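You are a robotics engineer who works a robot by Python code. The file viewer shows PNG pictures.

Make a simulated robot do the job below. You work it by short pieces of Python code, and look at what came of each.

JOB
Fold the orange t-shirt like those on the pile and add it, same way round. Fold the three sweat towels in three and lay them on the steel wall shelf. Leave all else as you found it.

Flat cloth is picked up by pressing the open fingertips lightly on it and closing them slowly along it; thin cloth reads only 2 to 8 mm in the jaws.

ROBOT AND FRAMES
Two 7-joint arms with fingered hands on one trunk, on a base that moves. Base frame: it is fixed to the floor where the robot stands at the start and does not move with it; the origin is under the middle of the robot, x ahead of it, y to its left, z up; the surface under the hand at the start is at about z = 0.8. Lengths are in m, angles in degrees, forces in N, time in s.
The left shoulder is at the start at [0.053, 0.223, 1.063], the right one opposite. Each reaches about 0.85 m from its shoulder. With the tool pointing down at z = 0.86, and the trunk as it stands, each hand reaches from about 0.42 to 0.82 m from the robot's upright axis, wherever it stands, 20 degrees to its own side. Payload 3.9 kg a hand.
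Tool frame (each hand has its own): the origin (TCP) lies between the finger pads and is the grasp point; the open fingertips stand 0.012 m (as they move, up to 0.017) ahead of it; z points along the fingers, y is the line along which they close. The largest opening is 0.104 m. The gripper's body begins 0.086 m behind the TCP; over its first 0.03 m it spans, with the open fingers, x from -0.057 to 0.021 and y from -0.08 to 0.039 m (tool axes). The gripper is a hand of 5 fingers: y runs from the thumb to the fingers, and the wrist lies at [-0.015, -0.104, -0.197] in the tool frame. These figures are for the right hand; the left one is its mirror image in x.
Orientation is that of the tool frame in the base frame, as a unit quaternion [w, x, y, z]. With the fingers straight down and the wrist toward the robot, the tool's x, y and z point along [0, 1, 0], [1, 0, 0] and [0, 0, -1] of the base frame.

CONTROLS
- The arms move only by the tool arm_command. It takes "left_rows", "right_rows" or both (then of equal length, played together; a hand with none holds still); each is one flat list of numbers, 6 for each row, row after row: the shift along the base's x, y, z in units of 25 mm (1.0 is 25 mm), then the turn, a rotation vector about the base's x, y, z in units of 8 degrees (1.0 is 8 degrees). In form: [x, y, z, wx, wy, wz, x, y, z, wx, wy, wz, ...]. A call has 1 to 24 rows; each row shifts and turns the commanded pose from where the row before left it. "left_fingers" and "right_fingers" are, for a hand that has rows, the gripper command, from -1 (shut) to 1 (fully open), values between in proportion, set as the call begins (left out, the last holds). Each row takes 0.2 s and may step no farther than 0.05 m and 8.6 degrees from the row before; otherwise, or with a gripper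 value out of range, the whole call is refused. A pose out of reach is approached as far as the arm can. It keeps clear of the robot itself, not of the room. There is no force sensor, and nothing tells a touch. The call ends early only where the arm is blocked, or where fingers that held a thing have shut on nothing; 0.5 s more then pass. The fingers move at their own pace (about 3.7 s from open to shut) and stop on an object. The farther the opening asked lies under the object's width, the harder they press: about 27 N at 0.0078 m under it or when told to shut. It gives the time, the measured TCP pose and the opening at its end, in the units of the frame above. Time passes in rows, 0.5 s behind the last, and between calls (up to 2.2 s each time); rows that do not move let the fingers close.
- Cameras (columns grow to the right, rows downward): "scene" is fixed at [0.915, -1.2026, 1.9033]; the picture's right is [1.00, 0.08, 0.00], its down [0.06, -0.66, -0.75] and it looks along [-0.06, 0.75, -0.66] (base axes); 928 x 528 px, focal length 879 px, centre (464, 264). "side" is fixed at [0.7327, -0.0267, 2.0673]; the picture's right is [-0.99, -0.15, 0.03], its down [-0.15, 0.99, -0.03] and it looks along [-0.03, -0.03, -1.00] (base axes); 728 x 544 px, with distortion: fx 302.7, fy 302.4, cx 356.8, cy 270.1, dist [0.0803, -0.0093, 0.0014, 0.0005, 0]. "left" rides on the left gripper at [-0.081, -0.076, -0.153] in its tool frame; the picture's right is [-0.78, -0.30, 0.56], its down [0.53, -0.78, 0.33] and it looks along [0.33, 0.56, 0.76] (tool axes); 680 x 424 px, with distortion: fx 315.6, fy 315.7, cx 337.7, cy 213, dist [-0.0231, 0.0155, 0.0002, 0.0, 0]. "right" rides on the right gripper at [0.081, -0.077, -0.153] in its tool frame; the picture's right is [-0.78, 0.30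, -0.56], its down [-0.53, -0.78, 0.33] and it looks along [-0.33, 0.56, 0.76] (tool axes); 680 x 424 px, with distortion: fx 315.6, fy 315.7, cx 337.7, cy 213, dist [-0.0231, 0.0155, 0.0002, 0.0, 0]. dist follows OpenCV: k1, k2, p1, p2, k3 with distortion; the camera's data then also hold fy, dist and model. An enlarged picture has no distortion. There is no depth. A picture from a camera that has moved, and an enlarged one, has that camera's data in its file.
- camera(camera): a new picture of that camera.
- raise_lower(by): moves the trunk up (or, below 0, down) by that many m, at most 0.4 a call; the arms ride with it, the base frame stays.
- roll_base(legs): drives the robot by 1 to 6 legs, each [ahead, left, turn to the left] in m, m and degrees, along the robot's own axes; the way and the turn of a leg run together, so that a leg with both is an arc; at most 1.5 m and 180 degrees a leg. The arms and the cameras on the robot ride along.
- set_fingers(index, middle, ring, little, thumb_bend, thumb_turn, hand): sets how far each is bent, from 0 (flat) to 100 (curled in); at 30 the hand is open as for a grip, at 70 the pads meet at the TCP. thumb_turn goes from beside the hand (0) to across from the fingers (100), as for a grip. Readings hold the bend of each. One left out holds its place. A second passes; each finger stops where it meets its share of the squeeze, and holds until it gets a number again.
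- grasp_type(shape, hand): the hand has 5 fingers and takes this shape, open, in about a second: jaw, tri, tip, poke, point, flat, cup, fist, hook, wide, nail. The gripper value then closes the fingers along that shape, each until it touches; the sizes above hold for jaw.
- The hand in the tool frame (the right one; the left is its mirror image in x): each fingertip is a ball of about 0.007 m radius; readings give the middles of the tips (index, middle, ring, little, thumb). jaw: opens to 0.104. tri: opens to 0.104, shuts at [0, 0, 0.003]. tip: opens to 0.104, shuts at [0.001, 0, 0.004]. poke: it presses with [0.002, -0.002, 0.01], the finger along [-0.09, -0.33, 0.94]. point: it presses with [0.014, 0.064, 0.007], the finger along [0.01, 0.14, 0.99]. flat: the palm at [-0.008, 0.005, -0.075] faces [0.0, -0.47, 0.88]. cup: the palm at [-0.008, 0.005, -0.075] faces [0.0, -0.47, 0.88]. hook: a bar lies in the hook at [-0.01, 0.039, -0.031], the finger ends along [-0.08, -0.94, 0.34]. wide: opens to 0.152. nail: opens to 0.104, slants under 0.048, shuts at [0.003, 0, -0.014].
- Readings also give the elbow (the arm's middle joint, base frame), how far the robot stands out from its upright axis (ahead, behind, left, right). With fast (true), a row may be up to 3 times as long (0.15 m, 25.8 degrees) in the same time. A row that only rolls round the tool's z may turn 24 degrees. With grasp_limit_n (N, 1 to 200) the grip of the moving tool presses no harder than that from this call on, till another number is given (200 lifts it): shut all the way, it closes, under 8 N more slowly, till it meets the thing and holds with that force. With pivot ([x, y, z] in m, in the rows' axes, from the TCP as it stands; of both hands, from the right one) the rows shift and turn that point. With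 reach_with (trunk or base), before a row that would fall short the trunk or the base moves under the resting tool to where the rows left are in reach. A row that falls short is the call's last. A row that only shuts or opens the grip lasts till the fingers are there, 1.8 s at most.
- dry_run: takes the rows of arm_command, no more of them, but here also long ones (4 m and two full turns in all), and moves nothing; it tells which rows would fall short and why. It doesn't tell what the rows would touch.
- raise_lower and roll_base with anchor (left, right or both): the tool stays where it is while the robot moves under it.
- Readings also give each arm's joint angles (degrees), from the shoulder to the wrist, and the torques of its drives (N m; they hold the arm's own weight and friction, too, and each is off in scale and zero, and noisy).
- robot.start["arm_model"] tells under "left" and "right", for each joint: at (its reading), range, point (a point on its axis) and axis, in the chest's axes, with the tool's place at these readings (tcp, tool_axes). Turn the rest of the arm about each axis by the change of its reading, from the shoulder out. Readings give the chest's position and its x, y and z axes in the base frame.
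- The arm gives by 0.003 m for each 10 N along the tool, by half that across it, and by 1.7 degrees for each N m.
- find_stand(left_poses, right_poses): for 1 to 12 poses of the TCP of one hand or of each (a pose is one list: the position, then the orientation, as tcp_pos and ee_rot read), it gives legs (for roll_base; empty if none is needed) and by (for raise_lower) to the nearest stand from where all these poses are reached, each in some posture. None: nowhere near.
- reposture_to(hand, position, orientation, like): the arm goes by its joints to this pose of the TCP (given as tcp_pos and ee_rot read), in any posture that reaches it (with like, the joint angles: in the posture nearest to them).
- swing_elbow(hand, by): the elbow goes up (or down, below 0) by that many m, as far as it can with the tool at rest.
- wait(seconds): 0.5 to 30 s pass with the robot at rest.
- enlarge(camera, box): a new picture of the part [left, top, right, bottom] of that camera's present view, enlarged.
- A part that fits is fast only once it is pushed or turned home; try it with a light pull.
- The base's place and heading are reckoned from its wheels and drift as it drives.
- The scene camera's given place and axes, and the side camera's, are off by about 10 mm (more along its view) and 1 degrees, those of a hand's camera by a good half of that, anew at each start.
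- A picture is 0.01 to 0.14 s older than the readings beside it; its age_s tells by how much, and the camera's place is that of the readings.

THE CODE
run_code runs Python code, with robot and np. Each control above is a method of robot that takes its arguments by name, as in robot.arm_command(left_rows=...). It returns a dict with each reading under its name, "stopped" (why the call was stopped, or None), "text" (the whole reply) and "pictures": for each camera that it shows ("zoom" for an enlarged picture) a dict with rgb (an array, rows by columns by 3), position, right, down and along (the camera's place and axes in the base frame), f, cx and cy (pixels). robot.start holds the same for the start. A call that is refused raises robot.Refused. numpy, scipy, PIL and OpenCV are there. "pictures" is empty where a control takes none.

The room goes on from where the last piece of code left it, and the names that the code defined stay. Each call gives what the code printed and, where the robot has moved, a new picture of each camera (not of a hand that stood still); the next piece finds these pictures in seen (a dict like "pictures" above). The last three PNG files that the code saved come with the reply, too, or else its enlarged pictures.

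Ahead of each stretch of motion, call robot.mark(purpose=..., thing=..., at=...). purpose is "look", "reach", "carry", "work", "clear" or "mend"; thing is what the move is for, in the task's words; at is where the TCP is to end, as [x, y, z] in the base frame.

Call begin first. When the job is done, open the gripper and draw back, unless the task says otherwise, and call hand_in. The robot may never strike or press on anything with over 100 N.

Request:
begin()

```text
The code runs in /workdir/runs/start0.
time_s: 0.0
left_tcp_pos: [0.4075, 0.4311, 1.007]
left_ee_rot: [0.001, 0.707, 0.707, -0.001]
left_gripper_width: 0.1035
left_shape: jaw
left_bend: [30.0, 30.0, 30.0, 30.0, 30.0, 97.0]
left_fingertips: [[-0.0056, 0.0577, 0.0036], [0.0111, 0.0588, 0.0041], [0.0282, 0.06, 0.0001], [0.0433, 0.0569, -0.0188], [-0.0003, -0.059, 0.002]]
left_joint angles: [32.3, 75.6, 16.6, 117.5, 78.7, -98.9, 22.8]
left_joint torques: [5.82, 10.19, 8.0, 0.55, -0.29, 0.68, 0.07]
left_elbow: [0.101, 0.542, 1.0009]
right_tcp_pos: [0.4289, 0.0833, 1.0005]
right_ee_rot: [-0.001, 0.707, 0.707, -0.002]
right_gripper_width: 0.1037
right_shape: jaw
right_bend: [30.0, 30.0, 30.0, 30.0, 30.0, 97.0]
right_fingertips: [[0.0065, 0.058, 0.003], [-0.0107, 0.0589, 0.0043], [-0.0277, 0.0588, -0.0003], [-0.0431, 0.0567, -0.0193], [0.0002, -0.0597, 0.0019]]
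right_joint angles: [124.6, 5.7, -89.4, 104.3, -100.6, 92.2, -81.7]
right_joint torques: [15.31, 3.02, 7.25, -3.5, -0.8, 0.11, -0.21]
right_elbow: [0.348, -0.236, 1.207]
trunk travel left (down, up): [-0.186, 0.205]
robot x, y, heading: [-0.0003, -0.0011, -0.3]
stands out: [0.5, 0.42, 0.62, 0.29]
chest position: [0.0147, 0.0025, 1.0687]
chest axes: [[0.9885, -0.0004, -0.1513], [0.0, 1.0, -0.0023], [0.1513, 0.0023, 0.9885]]
at 0 s; pictures: scene, right, left, side
```

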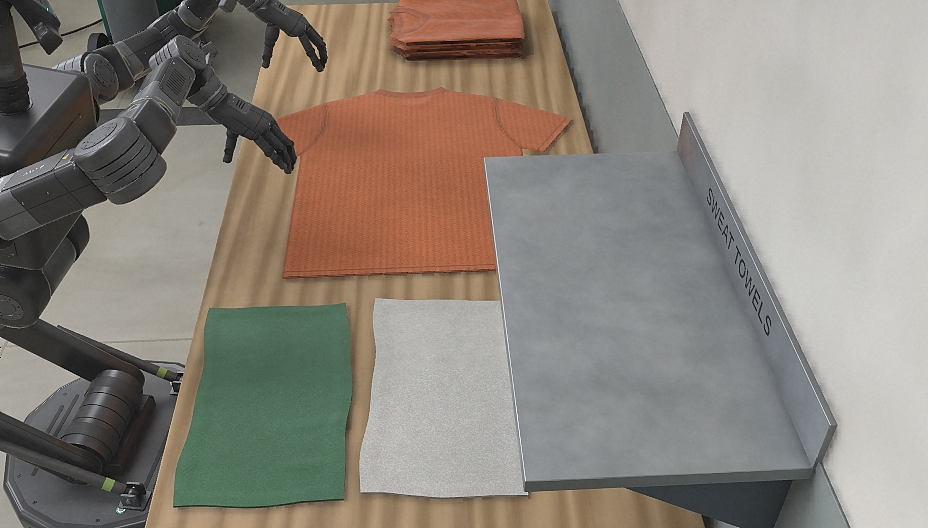

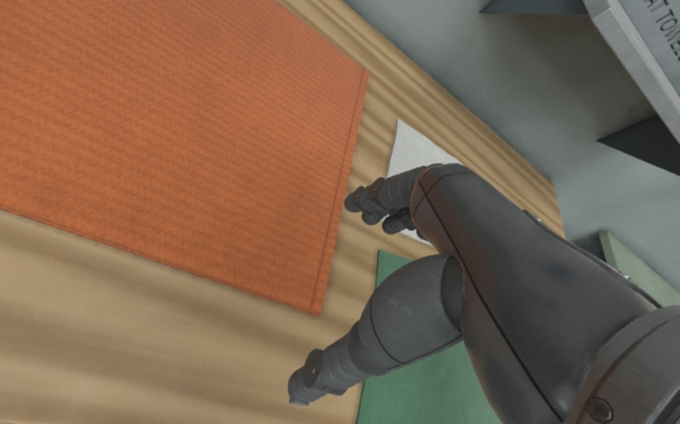

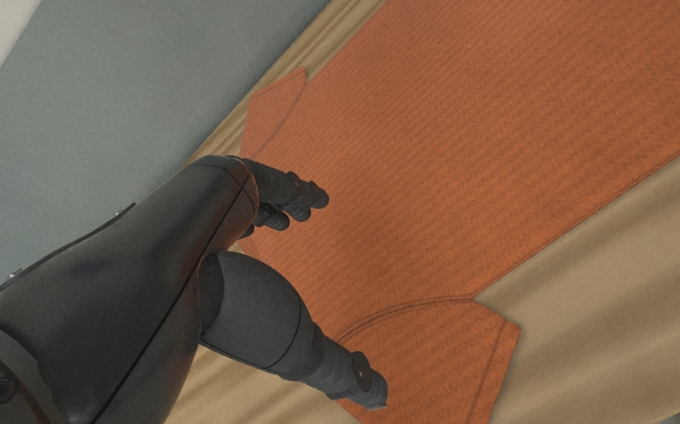

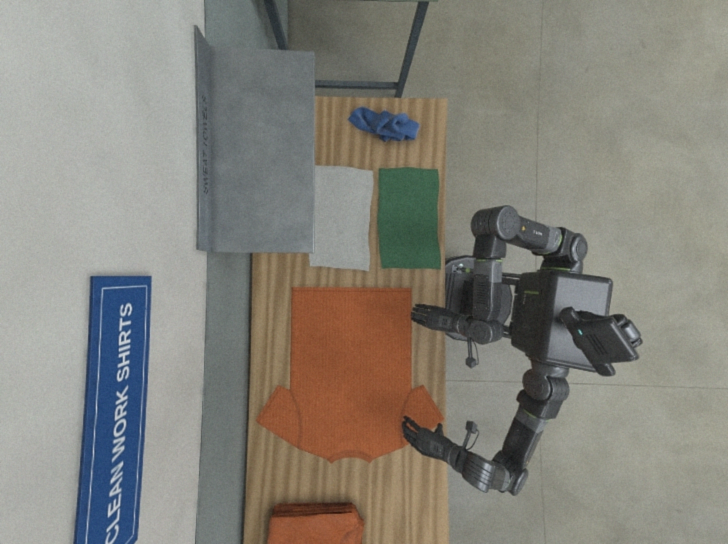

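```python
import cv2
from PIL import Image
print(robot.start.keys())
for k,v in robot.start['pictures'].items(): print(k,{a:b for a,b in v.items() if a!='rgb'})
print(robot.start['arm_model'])
r=robot.enlarge(camera='scene',box=[360,0,560,100]); Image.fromarray(r['pictures']['zoom']['rgb']).save('a.png')
print({a:b for a,b in r['pictures']['zoom'].items() if a!='rgb'})
r=robot.enlarge(camera='side',box=[240,440,400,544]); Image.fromarray(r['pictures']['zoom']['rgb']).save('b.png')
r=robot.enlarge(camera='side',box=[290,80,470,290]); Image.fromarray(r['pictures']['zoom']['rgb']).save('c.png')
```

```text
dict_keys(['stopped', 'text', 'time_s', 'left_tcp_pos', 'left_ee_rot', 'left_gripper_width', 'left_shape', 'left_bend', 'left_fingertips', 'left_joint angles', 'left_joint torques', 'left_elbow', 'right_tcp_pos', 'right_ee_rot', 'right_gripper_width', 'right_shape', 'right_bend', 'right_fingertips', 'right_joint angles', 'right_joint torques', 'right_elbow', 'trunk travel left (down, up)', 'robot x, y, heading', 'stands out', 'chest position', 'chest axes', 'pictures', 'arm_model'])
scene {'position': array([ 0.915 , -1.2026,  1.9033]), 'right': array([0.9965, 0.0833, 0.    ]), 'down': array([ 0.055, -0.658, -0.751]), 'along': array([-0.0626,  0.7484, -0.6603]), 'f': 879.3, 'cx': 464.0, 'cy': 264.0, 'age_s': 0.031}
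right {'position': array([0.3526, 0.1652, 1.1531]), 'right': array([ 0.2967, -0.776 ,  0.5566]), 'down': array([-0.7783, -0.5343, -0.33  ]), 'along': array([ 0.5534, -0.3353, -0.7625]), 'f': 315.6, 'cx': 337.7, 'cy': 213.0, 'fy': 315.7, 'dist': array([-0.0231,  0.0155,  0.0002,  0.    ,  0.    ]), 'model': 'radial', 'age_s': 0.024}
left {'position': array([0.3315, 0.3499, 1.1591]), 'right': array([-0.2962, -0.7759, -0.5571]), 'down': array([-0.7766,  0.5352, -0.3323]), 'along': array([ 0.5559,  0.3342, -0.7611]), 'f': 315.6, 'cx': 337.7, 'cy': 213.0, 'fy': 315.7, 'dist': array([-0.0231,  0.0155,  0.0002,  0.    ,  0.    ]), 'model': 'radial', 'age_s': 0.024}
side {'position': array([ 0.7327, -0.0267,  2.0673]), 'right': array([-0.9888, -0.1465,  0.0303]), 'down': array([-0.1473,  0.9887, -0.0285]), 'along': array([-0.0258, -0.0326, -0.9991]), 'f': 302.7, 'cx': 356.8, 'cy': 270.1, 'fy': 302.4, 'dist': array([ 0.0803, -0.0093,  0.0014,  0.0005,  0.    ]), 'model': 'radial', 'age_s': 0.024}
{'left': {'at': [32.3, 75.58, 16.59, 117.48, 78.67, -98.86, 22.83], 'range': [[-66.0, 170.0], [-23.0, 147.0], [-147.0, 147.0], [2.0, 144.0], [-164.0, 164.0], [-115.0, 115.0], [-172.0, 172.0]], 'point': [[0.0387, 0.1511, 0.0008], [0.0387, 0.2206, 0.001], [0.0517, 0.3158, -0.0195], [0.0955, 0.5394, -0.0523], [0.1548, 0.5199, 0.0243], [0.2628, 0.4407, 0.1803], [0.3022, 0.4409, 0.1419]], 'axis': [[0.0004, -1.0, -0.0023], [0.8447, -0.0009, 0.5353], [-0.133, -0.969, 0.2082], [0.7381, -0.237, -0.6317], [-0.5254, 0.3854, -0.7585], [-0.2699, -0.921, -0.2809], [-0.7163, -0.0029, 0.6978]], 'slides': [False, False, False, False, False, False, False], 'tcp': [0.3961, 0.4264, 0.0012], 'tool_axes': [[-0.0009, 1.0, 0.0032], [0.9884, 0.0004, 0.1521], [0.1521, 0.0033, -0.9884]]}, 'right': {'at': [124.63,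 5.74, -89.37, 104.3, -100.63, 92.24, -81.68], 'range': [[-66.0, 170.0], [-23.0, 147.0], [-147.0, 147.0], [2.0, 144.0], [-164.0, 164.0], [-115.0, 115.0], [-172.0, 172.0]], 'point': [[0.0388, -0.156, 0.0001], [0.0388, -0.2255, 0.0], [0.1192, -0.2355, 0.0556], [0.3084, -0.2388, 0.1868], [0.3121, -0.1401, 0.191], [0.2856, 0.0633, 0.1758], [0.3249, 0.0633, 0.1373]], 'axis': [[0.0004, -1.0, -0.0023], [0.5692, 0.0021, -0.8222], [0.8181, -0.1011, 0.5661], [-0.5701, -0.013, 0.8215], [-0.1288, 0.9889, -0.0737], [-0.6923, -0.1429, -0.7073], [0.7145, 0.0015, -0.6997]], 'slides': [False, False, False, False, False, False, False], 'tcp': [0.4184, 0.0786, -0.0036], 'tool_axes': [[0.0002, 1.0, 0.0023], [0.9888, -0.0006, 0.1495], [0.1495, 0.0022, -0.9888]]}}
{'position': array([ 0.915 , -1.2026,  1.9033]), 'right': array([0.9965, 0.0833, 0.    ]), 'down': array([ 0.055, -0.658, -0.751]), 'along': array([-0.0626,  0.7484, -0.6603]), 'f': 4079.8, 'cx': 482.6, 'cy': 1225.0, 'age_s': 0.031}
at 0 s; pictures: a.png, b.png, c.png
```

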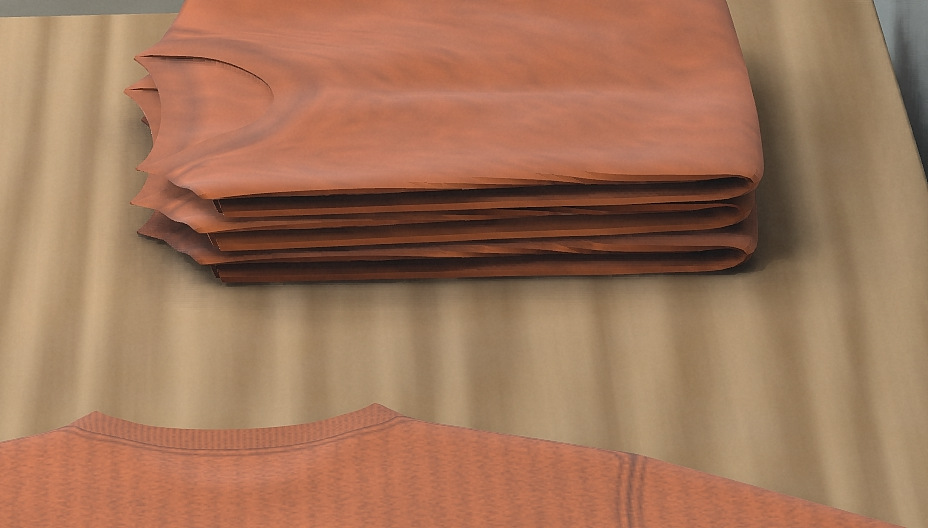

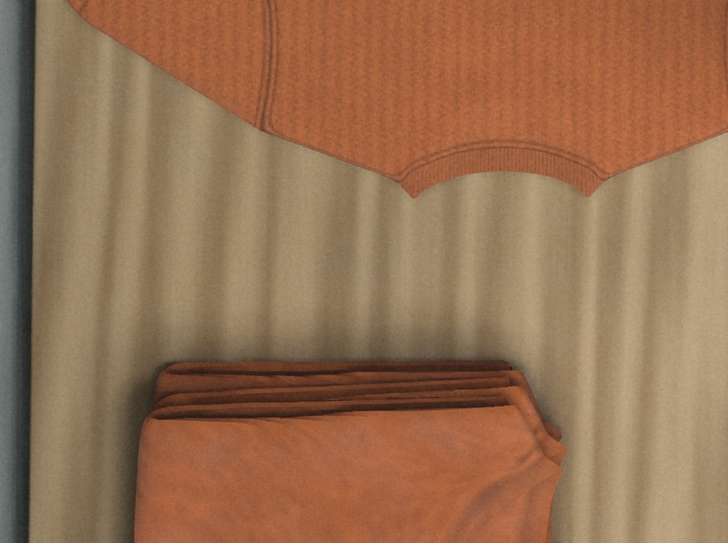

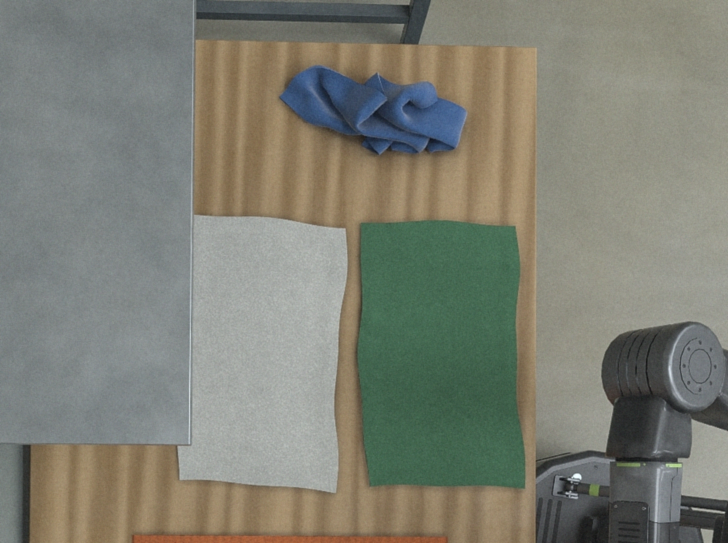

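```python
def K_of(c):
    return np.array([[c['f'],0,c['cx']],[0,c.get('fy',c['f']),c['cy']],[0,0,1.]])
def D_of(c):
    return np.array(c['dist'],float) if 'dist' in c else np.zeros(5)
def R_of(c):
    return np.array([c['right'],c['down'],c['along']],float)
def ray(c,u,v):
    p=cv2.undistortPoints(np.array([[[u,v]]],float),K_of(c),D_of(c))[0,0]
    d=R_of(c).T@np.array([p[0],p[1],1.]); return np.array(c['position']),d/np.linalg.norm(d)
def bp(c,u,v,z=0.8):
    o,d=ray(c,u,v); return o+d*(z-o[2])/d[2]
def proj(c,P):
    P=np.atleast_2d(np.array(P,float)); q=(P-np.array(c['position']))@R_of(c).T
    x=q[:,0]/q[:,2]; y=q[:,1]/q[:,2]; k1,k2,p1,p2,k3=D_of(c)
    r2=x*x+y*y; s=1+k1*r2+k2*r2**2+k3*r2**3
    xd=x*s+2*p1*x*y+p2*(r2+2*x*x); yd=y*s+p1*(r2+2*y*y)+2*p2*x*y
    out=np.stack([c['f']*xd+c['cx'],c.get('fy',c['f'])*yd+c['cy']],1)
    out[(q[:,2]<=0.01)|(r2>3)]=-1e4
    return out
def tri(obs):
    A=np.zeros((3,3));b=np.zeros(3);rs=[]
    for c,u,v in obs:
        o,d=ray(c,u,v);M=np.eye(3)-np.outer(d,d);A+=M;b+=M@o;rs.append((o,M))
    p=np.linalg.solve(A,b);return p,[float(np.linalg.norm(M@(p-o))) for o,M in rs]
def ortho(c,x0,x1,y0,y1,z=0.8,s=800,grid=0.1):
    # image: up = +x, left = +y
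    W=int((y1-y0)*s);H=int((x1-x0)*s)
    yy,xx=np.meshgrid(y1-(np.arange(W)+.5)/s,x1-(np.arange(H)+.5)/s)
    uv=proj(c,np.stack([xx.ravel(),yy.ravel(),np.full(xx.size,z)],1)).astype(np.float32)
    im=cv2.remap(np.ascontiguousarray(c['rgb']),uv[:,0].reshape(H,W),uv[:,1].reshape(H,W),cv2.INTER_CUBIC)
    if grid:
        ov=im.copy()
        for x in np.arange(np.ceil(x0/grid-1e-6)*grid,x1,grid):
            r=int((x1-x)*s);cv2.line(ov,(0,r),(W,r),(255,255,255),1);cv2.putText(im,'%.2f'%x,(2,r-2),0,0.4,(255,255,0),1);cv2.putText(ov,'%.2f'%x,(2,r-2),0,0.4,(255,255,0),1)
        for y in np.arange(np.ceil(y0/grid-1e-6)*grid,y1,grid):
            q=int((y1-y)*s);cv2.line(ov,(q,0),(q,H),(255,255,255),1);cv2.putText(im,'%.2f'%y,(q+2,12),0,0.4,(255,255,0),1);cv2.putText(ov,'%.2f'%y,(q+2,12),0,0.4,(255,255,0),1)
        im=cv2.addWeighted(im,0.7,ov,0.3,0)
    return im
def save(im,n): Image.fromarray(im).save(n)
P0=robot.start['pictures']
save(ortho(P0['side'],0.2,1.35,-0.95,1.2,s=600),'a.png')
save(ortho(P0['scene'],0.2,1.35,-0.95,1.2,s=600),'b.png')
save(np.vstack([ortho(P0['left'],0.2,1.35,-0.95,1.2,s=500),ortho(P0['right'],0.2,1.35,-0.95,1.2,s=500)]),'c.png')
```

```text
at 0 s; pictures: a.png, b.png, c.png
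```

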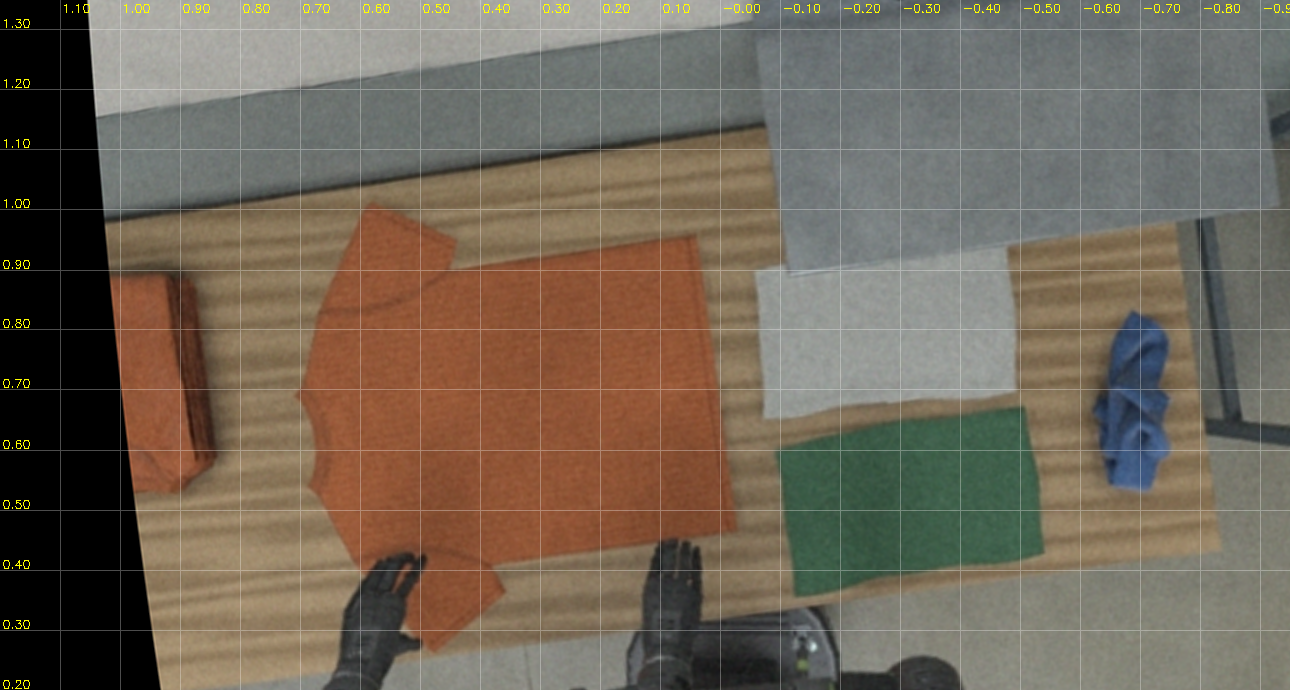

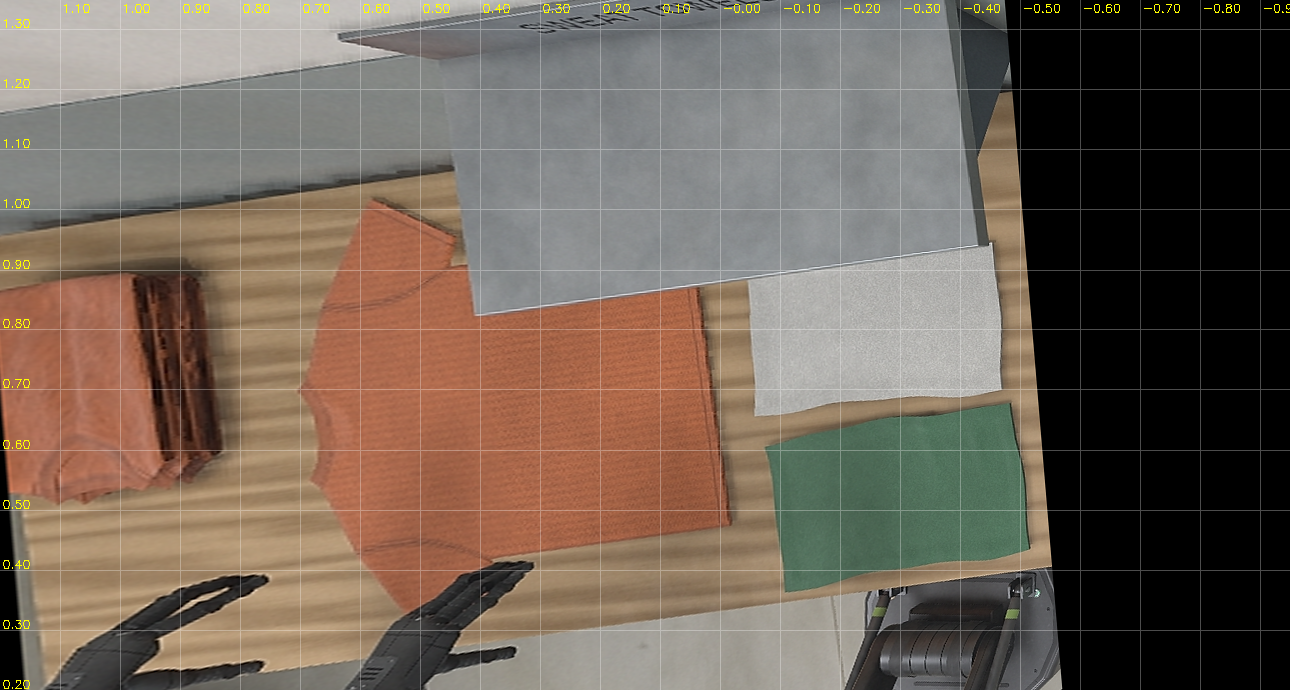

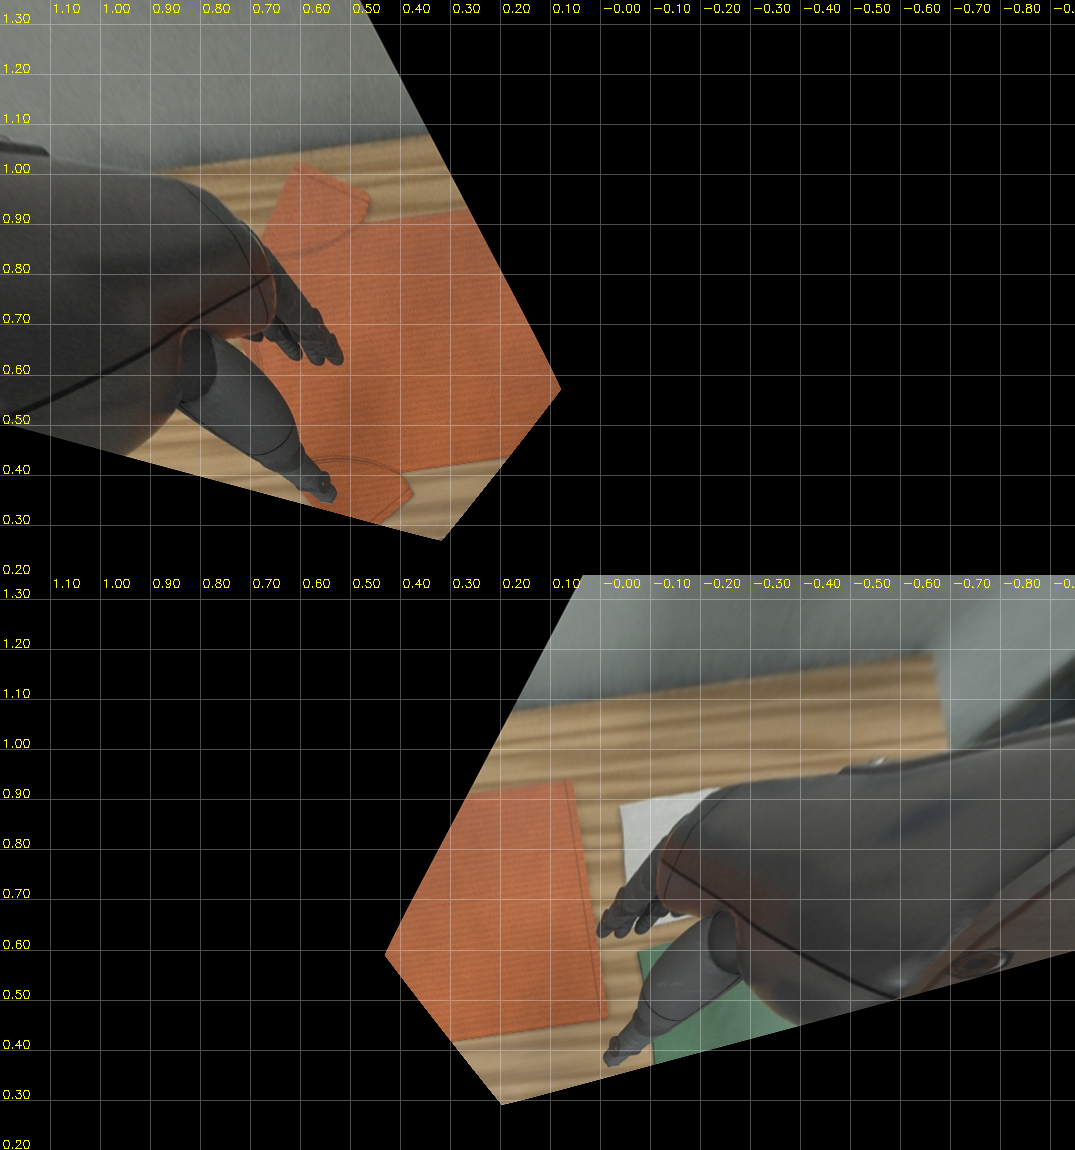

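```python
def crops(c,pts,r=16,k=8,cols=5):
    tiles=[]
    for name,(u,v) in pts.items():
        u0,v0=int(round(u)),int(round(v))
        M=np.array([[k,0,-(u0-r)*k+ (k/2-0.5)],[0,k,-(v0-r)*k+(k/2-0.5)]],float)
        t=cv2.warpAffine(np.ascontiguousarray(c['rgb']),M,((2*r+1)*k,(2*r+1)*k),flags=cv2.INTER_CUBIC)
        cu=int((u-(u0-r))*k+k/2);cv=int((v-(v0-r))*k+k/2)
        cv2.circle(t,(cu,cv),3,(0,255,255),1)
        cv2.putText(t,'%s %.1f,%.1f'%(name,u,v),(3,14),0,0.5,(255,255,0),1)
        t[0]=0;t[:,0]=0
        tiles.append(t)
    while len(tiles)%cols: tiles.append(tiles[0]*0)
    return np.vstack([np.hstack(tiles[i:i+cols]) for i in range(0,len(tiles),cols)])
F={'scene':{'hemN':(283,277),'slFo':(572,120),'slFi':(543,151),'colN':(380,89),'colF':(441,87),'gr1':(209,308),'gr2':(346,303),'gr3':(174,506),'gr4':(344,499),'gy1':(375,298),'gy3':(360,492),'sh1':(485,158),'sh2':(525,482),'sh3':(678,151),'pitF':(522,149)},
 'side':{'hemN':(411.5,288),'hemF':(293,288),'slFo':(256,421),'slFi':(279,385),'slNi':(423,385),'colN':(370,462),'colF':(332,463),'gr1':(440,268),'gr2':(380,267),'gr3':(437,169),'gr4':(378,168),'gy1':(369,270),'gy2':(309,265),'gy3':(373,170),'sh1':(314,252),'sh2':(315,51),'sh3':(212,251),'pitF':(289,390),'slNo':(444,421),'pitN':(412,390)},
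 'right':{'hemN':(321,315),'hemF':(369,70),'gy2':(398,119),'gr2':(379,250)},
 'left':{'slNi':(522,329),'pitN':(474,298),'slFi':(305,68),'slFo':(250,97),'pitF':(306,83)}}
save(crops(P0['scene'],F['scene']),'a.png');save(crops(P0['side'],F['side']),'b.png')
save(np.vstack([crops(P0['right'],F['right']),crops(P0['left'],F['left'])]),'c.png')
```

```text
at 0 s; pictures: a.png, b.png, c.png
```

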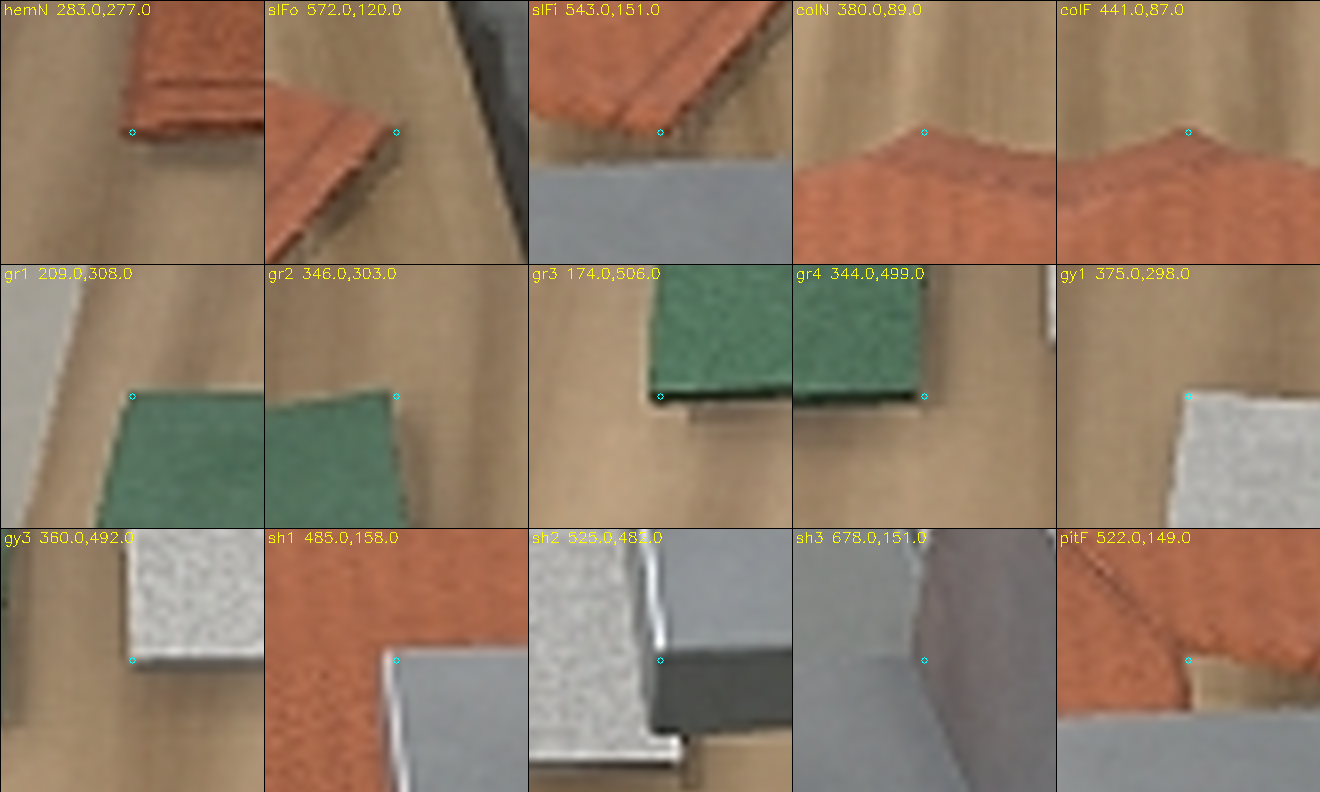

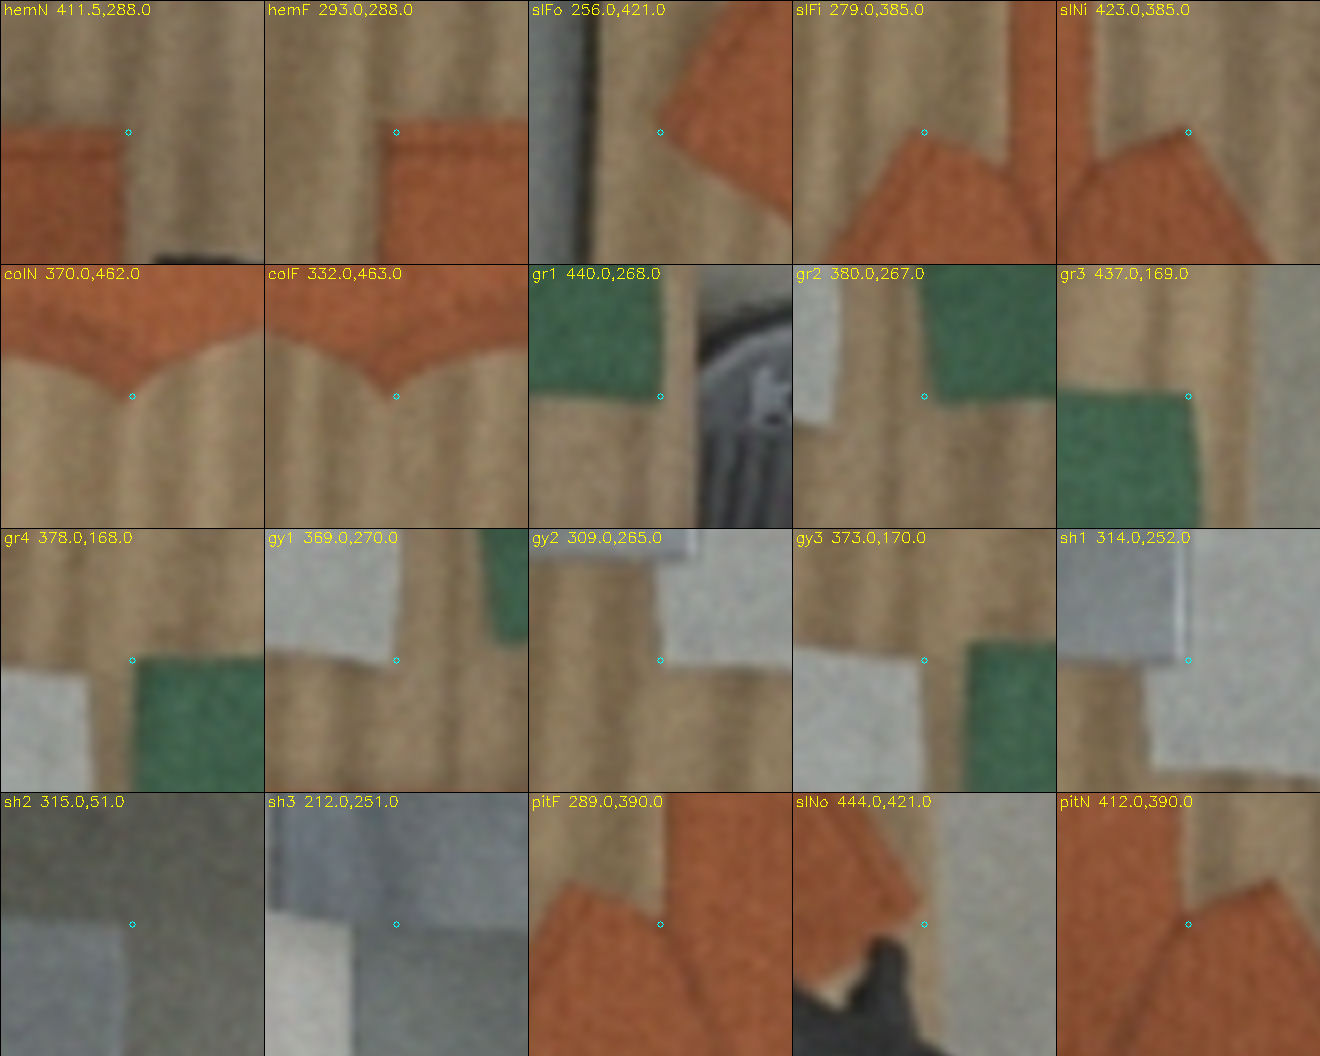

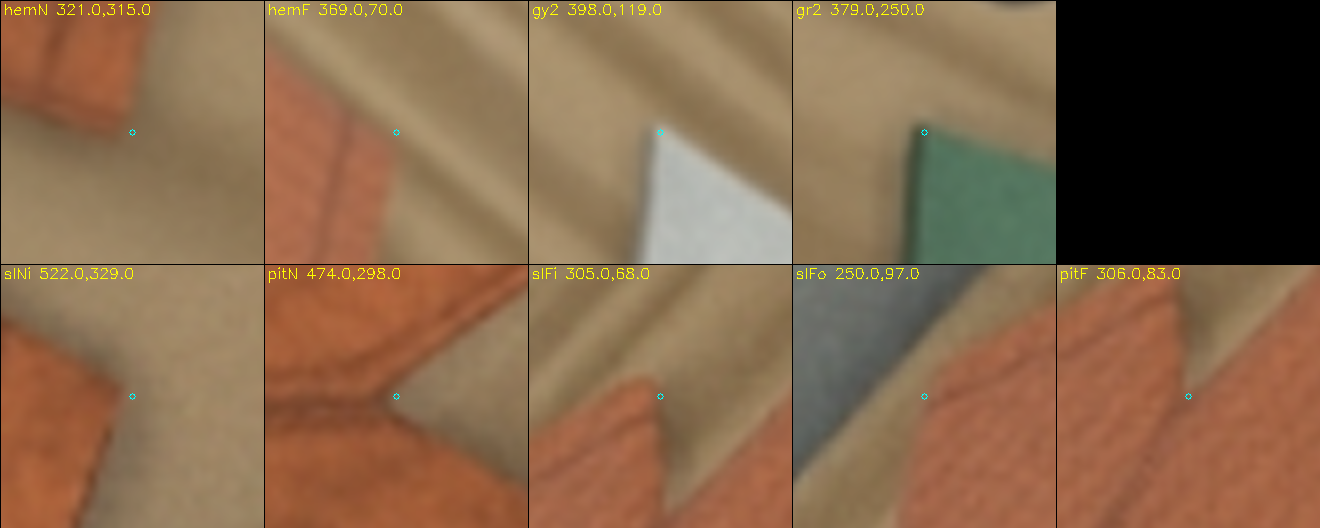

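```python
from scipy.spatial.transform import Rotation as Rot
def q2R(q): return Rot.from_quat([q[1],q[2],q[3],q[0]])
def R2q(R):
    q=R.as_quat(); return [float(q[3]),float(q[0]),float(q[1]),float(q[2])]
def tips(r,h):
    return q2R(r[h+'_ee_rot']).apply(np.array(r[h+'_fingertips']))+np.array(r[h+'_tcp_pos'])
S=robot.start
def zoomtips(cam,box,hands,r):
    z=robot.enlarge(camera=cam,box=box)['pictures']['zoom'];im=z['rgb'].copy()
    for h in hands:
        T=tips(r,h)
        for i,(p,t) in enumerate(zip(proj(z,T),T)):
            rad=0.007*z['f']/np.dot(t-z['position'],z['along'])
            cv2.circle(im,(int(p[0]),int(p[1])),int(rad),(0,255,255),1)
            print(cam,h,i,p.round(1),round(rad,1))
    return z,im
zs,im=zoomtips('scene',[180,20,380,190],['left','right'],S);save(im,'a.png')
zd,im=zoomtips('side',[380,290,480,460],['left','right'],S);save(im,'b.png')
zr,im1=zoomtips('right',[230,170,450,420],['right'],S)
zl,im2=zoomtips('left',[230,170,450,420],['left'],S)
save(np.hstack([im1,im2]),'c.png');print(im1.shape)
```

```text
scene left 0 [571.7 134.4] 10.4
scene left 1 [578.6 123.2] 10.3
scene left 2 [584.9 105.9] 10.3
scene left 3 [582.  70.] 10.3
scene left 4 [403.4 121.5] 10.3
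scene right 0 [488.5 425.9] 12.0
scene right 1 [483.3 444.7] 12.1
scene right 2 [475.2 455. ] 12.2
scene right 3 [460.6 442.7] 12.4
scene right 4 [287.2 420.2] 12.0
side left 0 [283.7 423.9] 6.6
side left 1 [280.3 439.4] 6.6
side left 2 [277.6 457.4] 6.6
side left 3 [281.8 481.6] 6.8
side left 4 [391.8 444.5] 6.6
side right 0 [306.9 104.6] 6.5
side right 1 [308.1  88.4] 6.5
side right 2 [311.3  73.2] 6.5
side right 3 [319.1  61. ] 6.6
side right 4 [415.7 114.6] 6.5
right right 0 [364.3  41.3] 17.0
right right 1 [393.8  63.3] 16.5
right right 2 [429.9  81.1] 16.3
right right 3 [488.   90.1] 17.1
right right 4 [275.7 353.6] 24.1
left left 0 [308.  44.] 17.0
left left 1 [278.2  64.4] 16.5
left left 2 [242.2  80.6] 16.3
left left 3 [185.2  91.5] 17.1
left left 4 [398.4 353.2] 24.2
(423, 680, 3)
at 0 s; pictures: a.png, b.png, c.png
```

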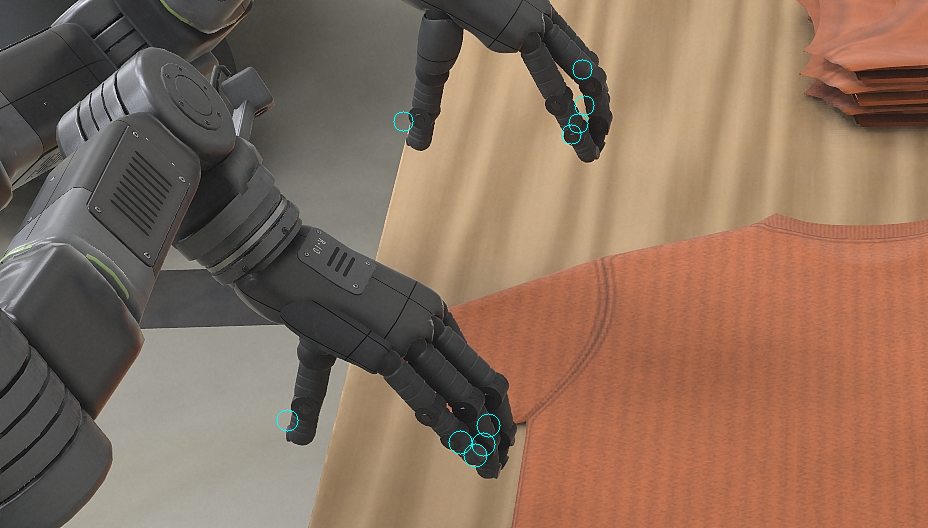

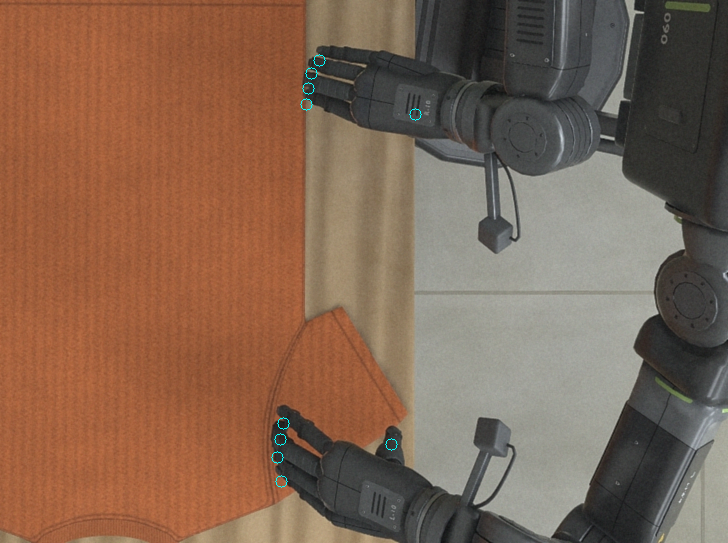

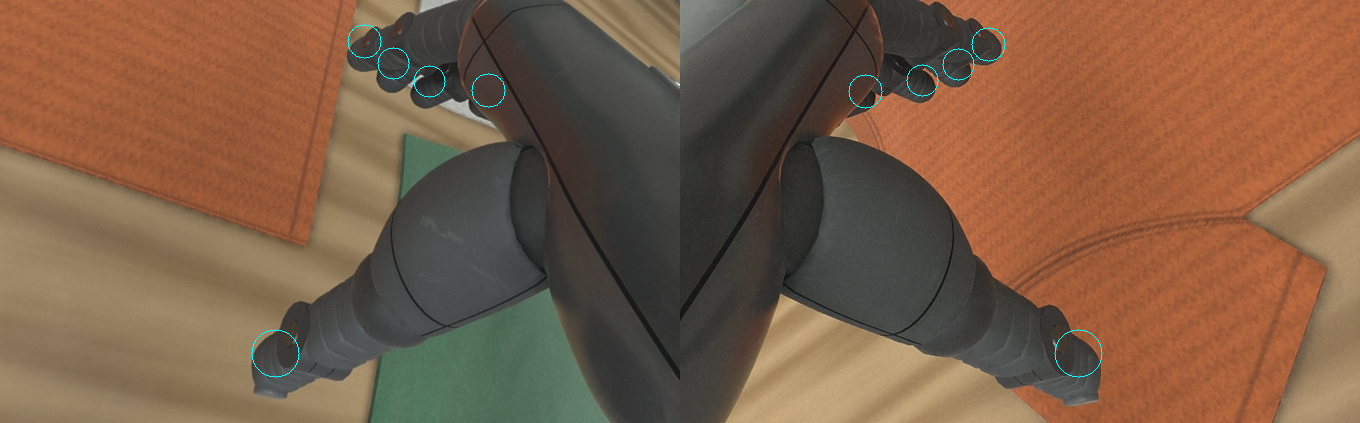

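```python
from scipy.optimize import least_squares
F={'scene':{'hemN':(282,275.8),'slFo':(571.5,118.8),'slFi':(543,150.5),'colN':(380,88.3),'colF':(441,86.3),'gr1':(208.5,307.4),'gr2':(345.2,302.3),'gr3':(172.7,505),'gr4':(343.5,497.8),'gy1':(374.5,297.5),'gy3':(359.5,491.7),'sh1':(483.7,156.7),'sh2':(524.8,480.7),'sh3':(676.8,150.5),'pitF':(521.5,147.5)},
 'side':{'hemN':(411,287),'hemF':(291.3,286.6),'slFo':(255.5,420),'slFi':(277.5,384.3),'slNi':(423,384.3),'colN':(369.3,462.6),'colF':(331,463.6),'gr1':(440,268.8),'gr2':(381.8,268),'gr3':(437.3,168.7),'gr4':(378.4,167.7),'gy1':(368.4,270.8),'gy2':(309.5,265.7),'gy3':(372.3,170),'sh1':(313.7,252.3),'sh2':(314,50.8),'sh3':(210.5,251),'pitF':(289.5,389.5),'slNo':(443.8,418.7),'pitN':(411.5,388.7)},
 'right':{'hemN':(319.8,315),'hemF':(369.3,70.7),'gy2':(397.7,118),'gr2':(379,249.2)},
 'left':{'slNi':(520.6,328),'pitN':(472.8,298.3),'slFi':(304,65.3),'slFo':(251.5,93.5),'pitF':(305.7,82.5)}}
TL,TR=tips(S,'left'),tips(S,'right')
tipobs=[('scene',zs,TL[4],(418,139),4),('scene',zs,TL[0],(585,151),4),('scene',zs,TR[4],(299,433),4),('scene',zs,TR[2],(488,466),5),
('side',zd,TL[0],(284,411),4),('side',zd,TL[4],(392,433),4),('side',zd,TR[3],(322,52),4),
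('right',zr,TR[0],(364,54),4),('right',zr,TR[1],(393,77),4),('right',zr,TR[2],(428,92),4),('right',zr,TR[4],(273,375),7),
('left',zl,TL[0],(307,49),4),('left',zl,TL[1],(277,72),4),('left',zl,TL[2],(241,86),4),('left',zl,TL[4],(401,380),7)]
cams=['scene','side','right','left']
def corr(c,d):
    # d: shift and rotvec in the camera's own axes
    R=R_of(c);c2=dict(c);c2['position']=np.array(c['position'])+R.T@d[:3]
    R2=(R.T@Rot.from_rotvec(d[3:]).as_matrix()).T
    c2['right'],c2['down'],c2['along']=R2;return c2
names=sorted({n for c in F for n in F[c]})
def unpack(x):
    return {c:x[6*i:6*i+6] for i,c in enumerate(cams)},x[24],x[25],{n:x[26+2*i:28+2*i] for i,n in enumerate(names)}
def res(x):
    d,h,hs,pts=unpack(x);out=[]
    for c in cams:
        s=1 if c in('scene','side') else 0.55
        out+=list(d[c][:3]/(s*np.array([.007,.007,.012])))+list(d[c][3:]/(s*np.radians(.7)))
        cc=corr(P0[c],d[c])
        for n,uv in F[c].items():
            z=hs if n.startswith('sh') else h+(0.002 if n[0]!='g' else 0)
            out+=list((proj(cc,[*pts[n],z])[0]-uv)/(0.5 if c in('scene','side') else 0.8))
    for c,z,P,uv,s in tipobs: out+=list((proj(corr(z,d[c]),P)[0]-uv)/s)
    return np.array(out)
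x0=np.zeros(26+2*len(names));x0[24]=.8;x0[25]=1.2
for i,n in enumerate(names): x0[26+2*i:28+2*i]=bp(P0['side'],*F['side'][n],z=1.2 if n.startswith('sh') else .8)[:2]
sol=least_squares(res,x0);CD,h,hs,pts=unpack(sol.x)
cov=np.linalg.inv(sol.jac.T@sol.jac)
print('cost',sol.cost,len(sol.fun),'h',h,np.sqrt(cov[24,24]),'hs',hs,np.sqrt(cov[25,25]))
for c in cams: print(c,CD[c][:3].round(4),np.degrees(CD[c][3:]).round(2))
for n in names: print(n,pts[n].round(4))
print(np.abs(sol.fun).max())
```

```text
cost 14.43319401516573 142 h 0.8054090139419795 0.0018336011675670772 hs 1.1377593113256255 0.0021102159403777903
scene [ 0.0024  0.0116 -0.0007] [ 0.7  -0.27 -0.22]
side [-0.0011  0.0052  0.0082] [-0.64 -0.07 -0.17]
right [-0.0002 -0.0036 -0.0006] [0.43 0.22 0.27]
left [-0.0006 -0.0026  0.0054] [ 0.1   0.19 -0.11]
colF [0.6868 0.7239]
colN [0.5372 0.7004]
gr1 [ 0.3573 -0.106 ]
gr2 [ 0.5998 -0.0716]
gr3 [ 0.4334 -0.5147]
gr4 [ 0.6764 -0.4808]
gy1 [ 0.6505 -0.0532]
gy2 [ 0.8954 -0.037 ]
gy3 [ 0.6979 -0.4683]
hemF [0.9537 0.0586]
hemN [ 0.4682 -0.0117]
pitF [0.8967 0.4661]
pitN [0.4066 0.3958]
sh1 [ 0.8464 -0.0753]
sh2 [ 0.9318 -0.6663]
sh3 [ 1.1447 -0.032 ]
slFi [0.9458 0.4546]
slFo [1.0093 0.5975]
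slNi [0.365  0.3717]
slNo [0.2635 0.4918]
1.6636337794683025
at 0 s; pictures: none, as the robot has not moved
```

```python
TH=np.radians(8.22);RT=Rot.from_rotvec([0,0,TH])
def T2B(p): return RT.apply(np.array(p,float))
def B2T(p): return RT.inv().apply(np.array(p,float))
def tcam(c,name):
    c2=corr(c,CD[name])
    for k in('position','right','down','along'): c2[k]=B2T(c2[k])
    return c2
def getcam(name,box=None):
    if box is None: c=robot.camera(camera=name)['pictures'][name]
    else: c=robot.enlarge(camera=name,box=box)['pictures']['zoom']
    return tcam(c,name)
for n in names: print(n,B2T([*pts[n],0])[:2].round(4))
cs=getcam('side',[200,70,480,544]);print(cs['rgb'].shape)
save(ortho(tcam(P0['side'],'side'),0.2,1.25,-0.95,1.15,z=.805,s=640),'a.png')
c1=getcam('scene',[360,0,560,100]);c2=getcam('side',[240,440,400,544])
# pile features
for n,a,b in [('top near shoulder',(200,197),(512,406)),('top fold corner',(758,178),(150,418)),('collar pt',(137,168),(566,447)),('bottom hem corner',(222,283),(508,361)),('bottom fold',(748,268),(165,362))]:
    print(n,tri([(c1,*a),(c2,*b)]))
save(ortho(c1,0.55,1.1,0.7,1.2,z=.875,s=1400,grid=.05),'b.png')
save(ortho(c2,0.55,1.1,0.55,1.05,z=.875,s=1400,grid=.05),'c.png')
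```

```text
colF [0.7832 0.6183]
colN [0.6318 0.6165]
gr1 [ 0.3385 -0.156 ]
gr2 [ 0.5834 -0.1566]
gr3 [ 0.3554 -0.5714]
gr4 [ 0.6007 -0.5726]
gy1 [ 0.6362 -0.1457]
gy2 [ 0.8809 -0.1647]
gy3 [ 0.6238 -0.5633]
hemF [ 0.9523 -0.0783]
hemN [ 0.4617 -0.0785]
pitF [0.9541 0.3331]
pitN [0.459  0.3336]
sh1 [ 0.8269 -0.1955]
sh2 [ 0.8269 -0.7927]
sh3 [ 1.1284 -0.1953]
slFi [1.0011 0.3148]
slFo [1.0843 0.447 ]
slNi [0.4144 0.3157]
slNo [0.3311 0.4491]
(543, 728, 3)
top near shoulder (array([0.69410993, 0.76463093, 0.85467996]), [0.002751750860122344, 0.0027517508601220967])
top fold corner (array([1.00018111, 0.77072278, 0.85420413]), [0.00263119618112015, 0.0026311961811198836])
collar pt (array([0.65392786, 0.79731516, 0.85706322]), [0.0023523325491874867, 0.0023523325491878015])
bottom hem corner (array([0.70042107, 0.764935  , 0.80179301]), [0.000914540318130984, 0.000914540318130808])
bottom fold (array([0.99715125, 0.75907987, 0.80555445]), [0.0008803427647517529, 0.0008803427647517757])
at 0 s; pictures: a.png, b.png, c.png
```

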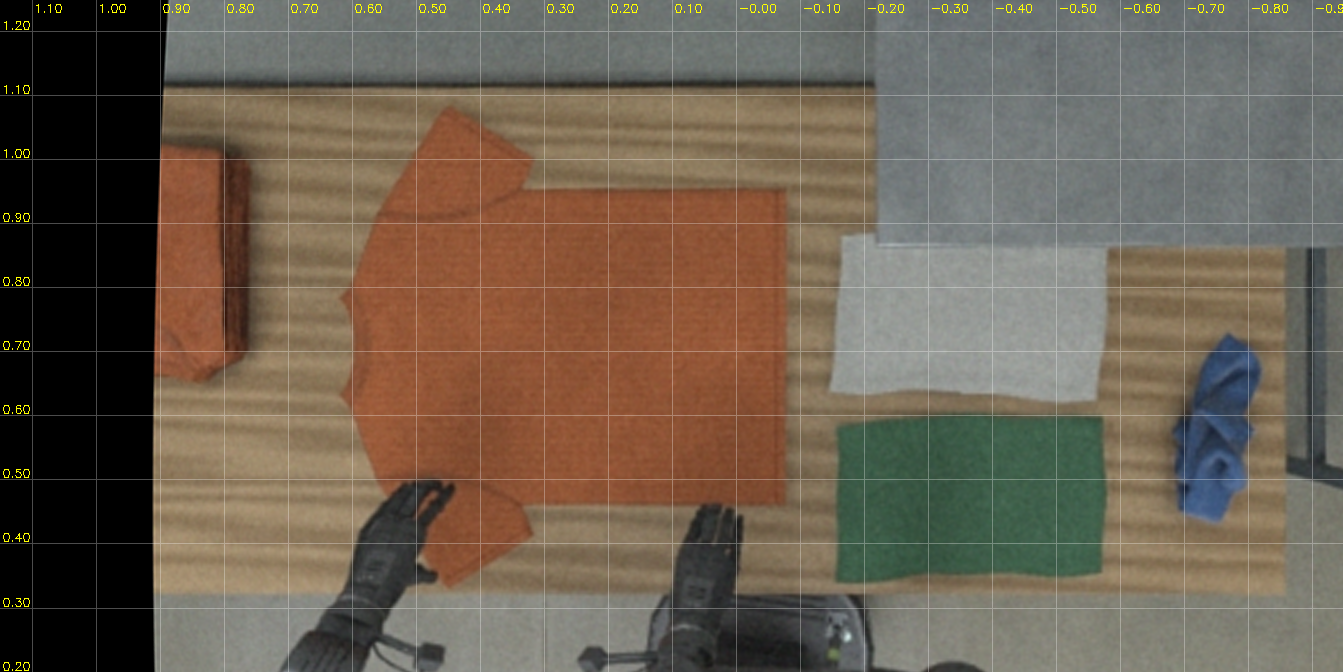

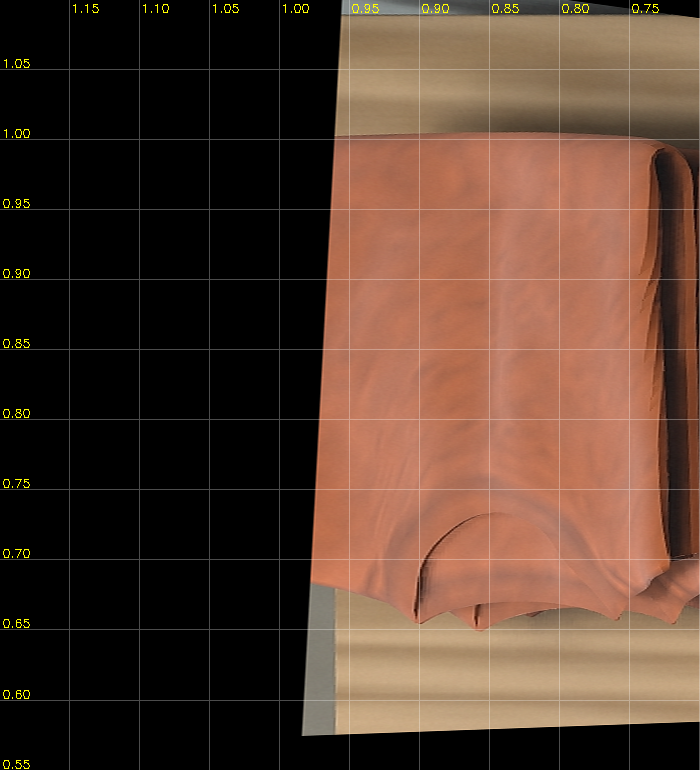

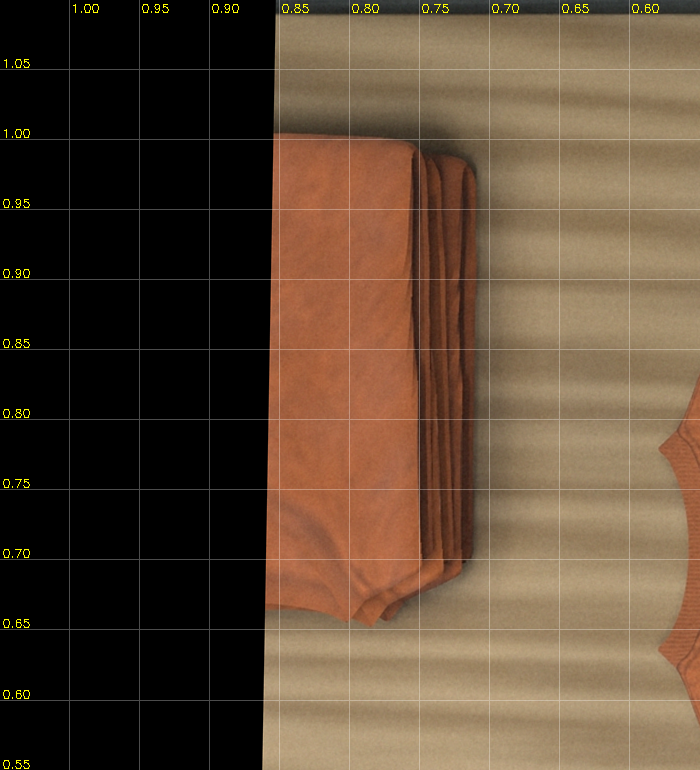

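```python
a=robot.enlarge(camera='scene',box=[270,230,425,318])['pictures']['zoom']['rgb']
b=robot.enlarge(camera='scene',box=[470,80,625,168])['pictures']['zoom']['rgb']
save(np.vstack([a,b]),'a.png')
save(robot.enlarge(camera='scene',box=[0,200,330,528])['pictures']['zoom']['rgb'],'b.png')
save(robot.enlarge(camera='side',box=[335,85,435,160])['pictures']['zoom']['rgb'],'c.png')
def ori(yaw=0,tilt=0,roll=0):
    # table axes: yaw of the thumb->fingers line from +u (deg, left +); tilt>0 points the fingers forward (along that line); roll>0 points them to the left
    R0=Rot.from_matrix(np.array([[0,1,0],[1,0,0],[0,0,-1.]]).T)
    return Rot.from_euler('z',yaw,degrees=True)*Rot.from_euler('x',roll,degrees=True)*Rot.from_euler('y',-tilt,degrees=True)*R0
def poseB(p,R): return list(map(float,T2B(p)))+R2q(RT*R)
r=robot.find_stand(left_poses=[poseB([1.05,.41,.81],ori(0)),poseB([.62,.41,.82],ori(0))],right_poses=[poseB([.935,-.05,.81],ori(0)),poseB([.735,-.05,.82],ori(0))]);print(r['text'])
r=robot.find_stand(left_poses=[poseB([1.05,.41,.81],ori(0))],right_poses=[poseB([.935,-.05,.81],ori(0))]);print(r['text'])
r=robot.find_stand(left_poses=[poseB([.365,.41,.81],ori(0)),poseB([.79,.41,.82],ori(0))],right_poses=[poseB([.48,-.05,.81],ori(0)),poseB([.68,-.05,.82],ori(0))]);print(r['text'])
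```

```text
legs: None
by: None
legs: None
by: None
legs: [[0.15, 0.0, 0.0]]
by: 0.0
at 0 s; pictures: scene, side, a.png, b.png, c.png
```

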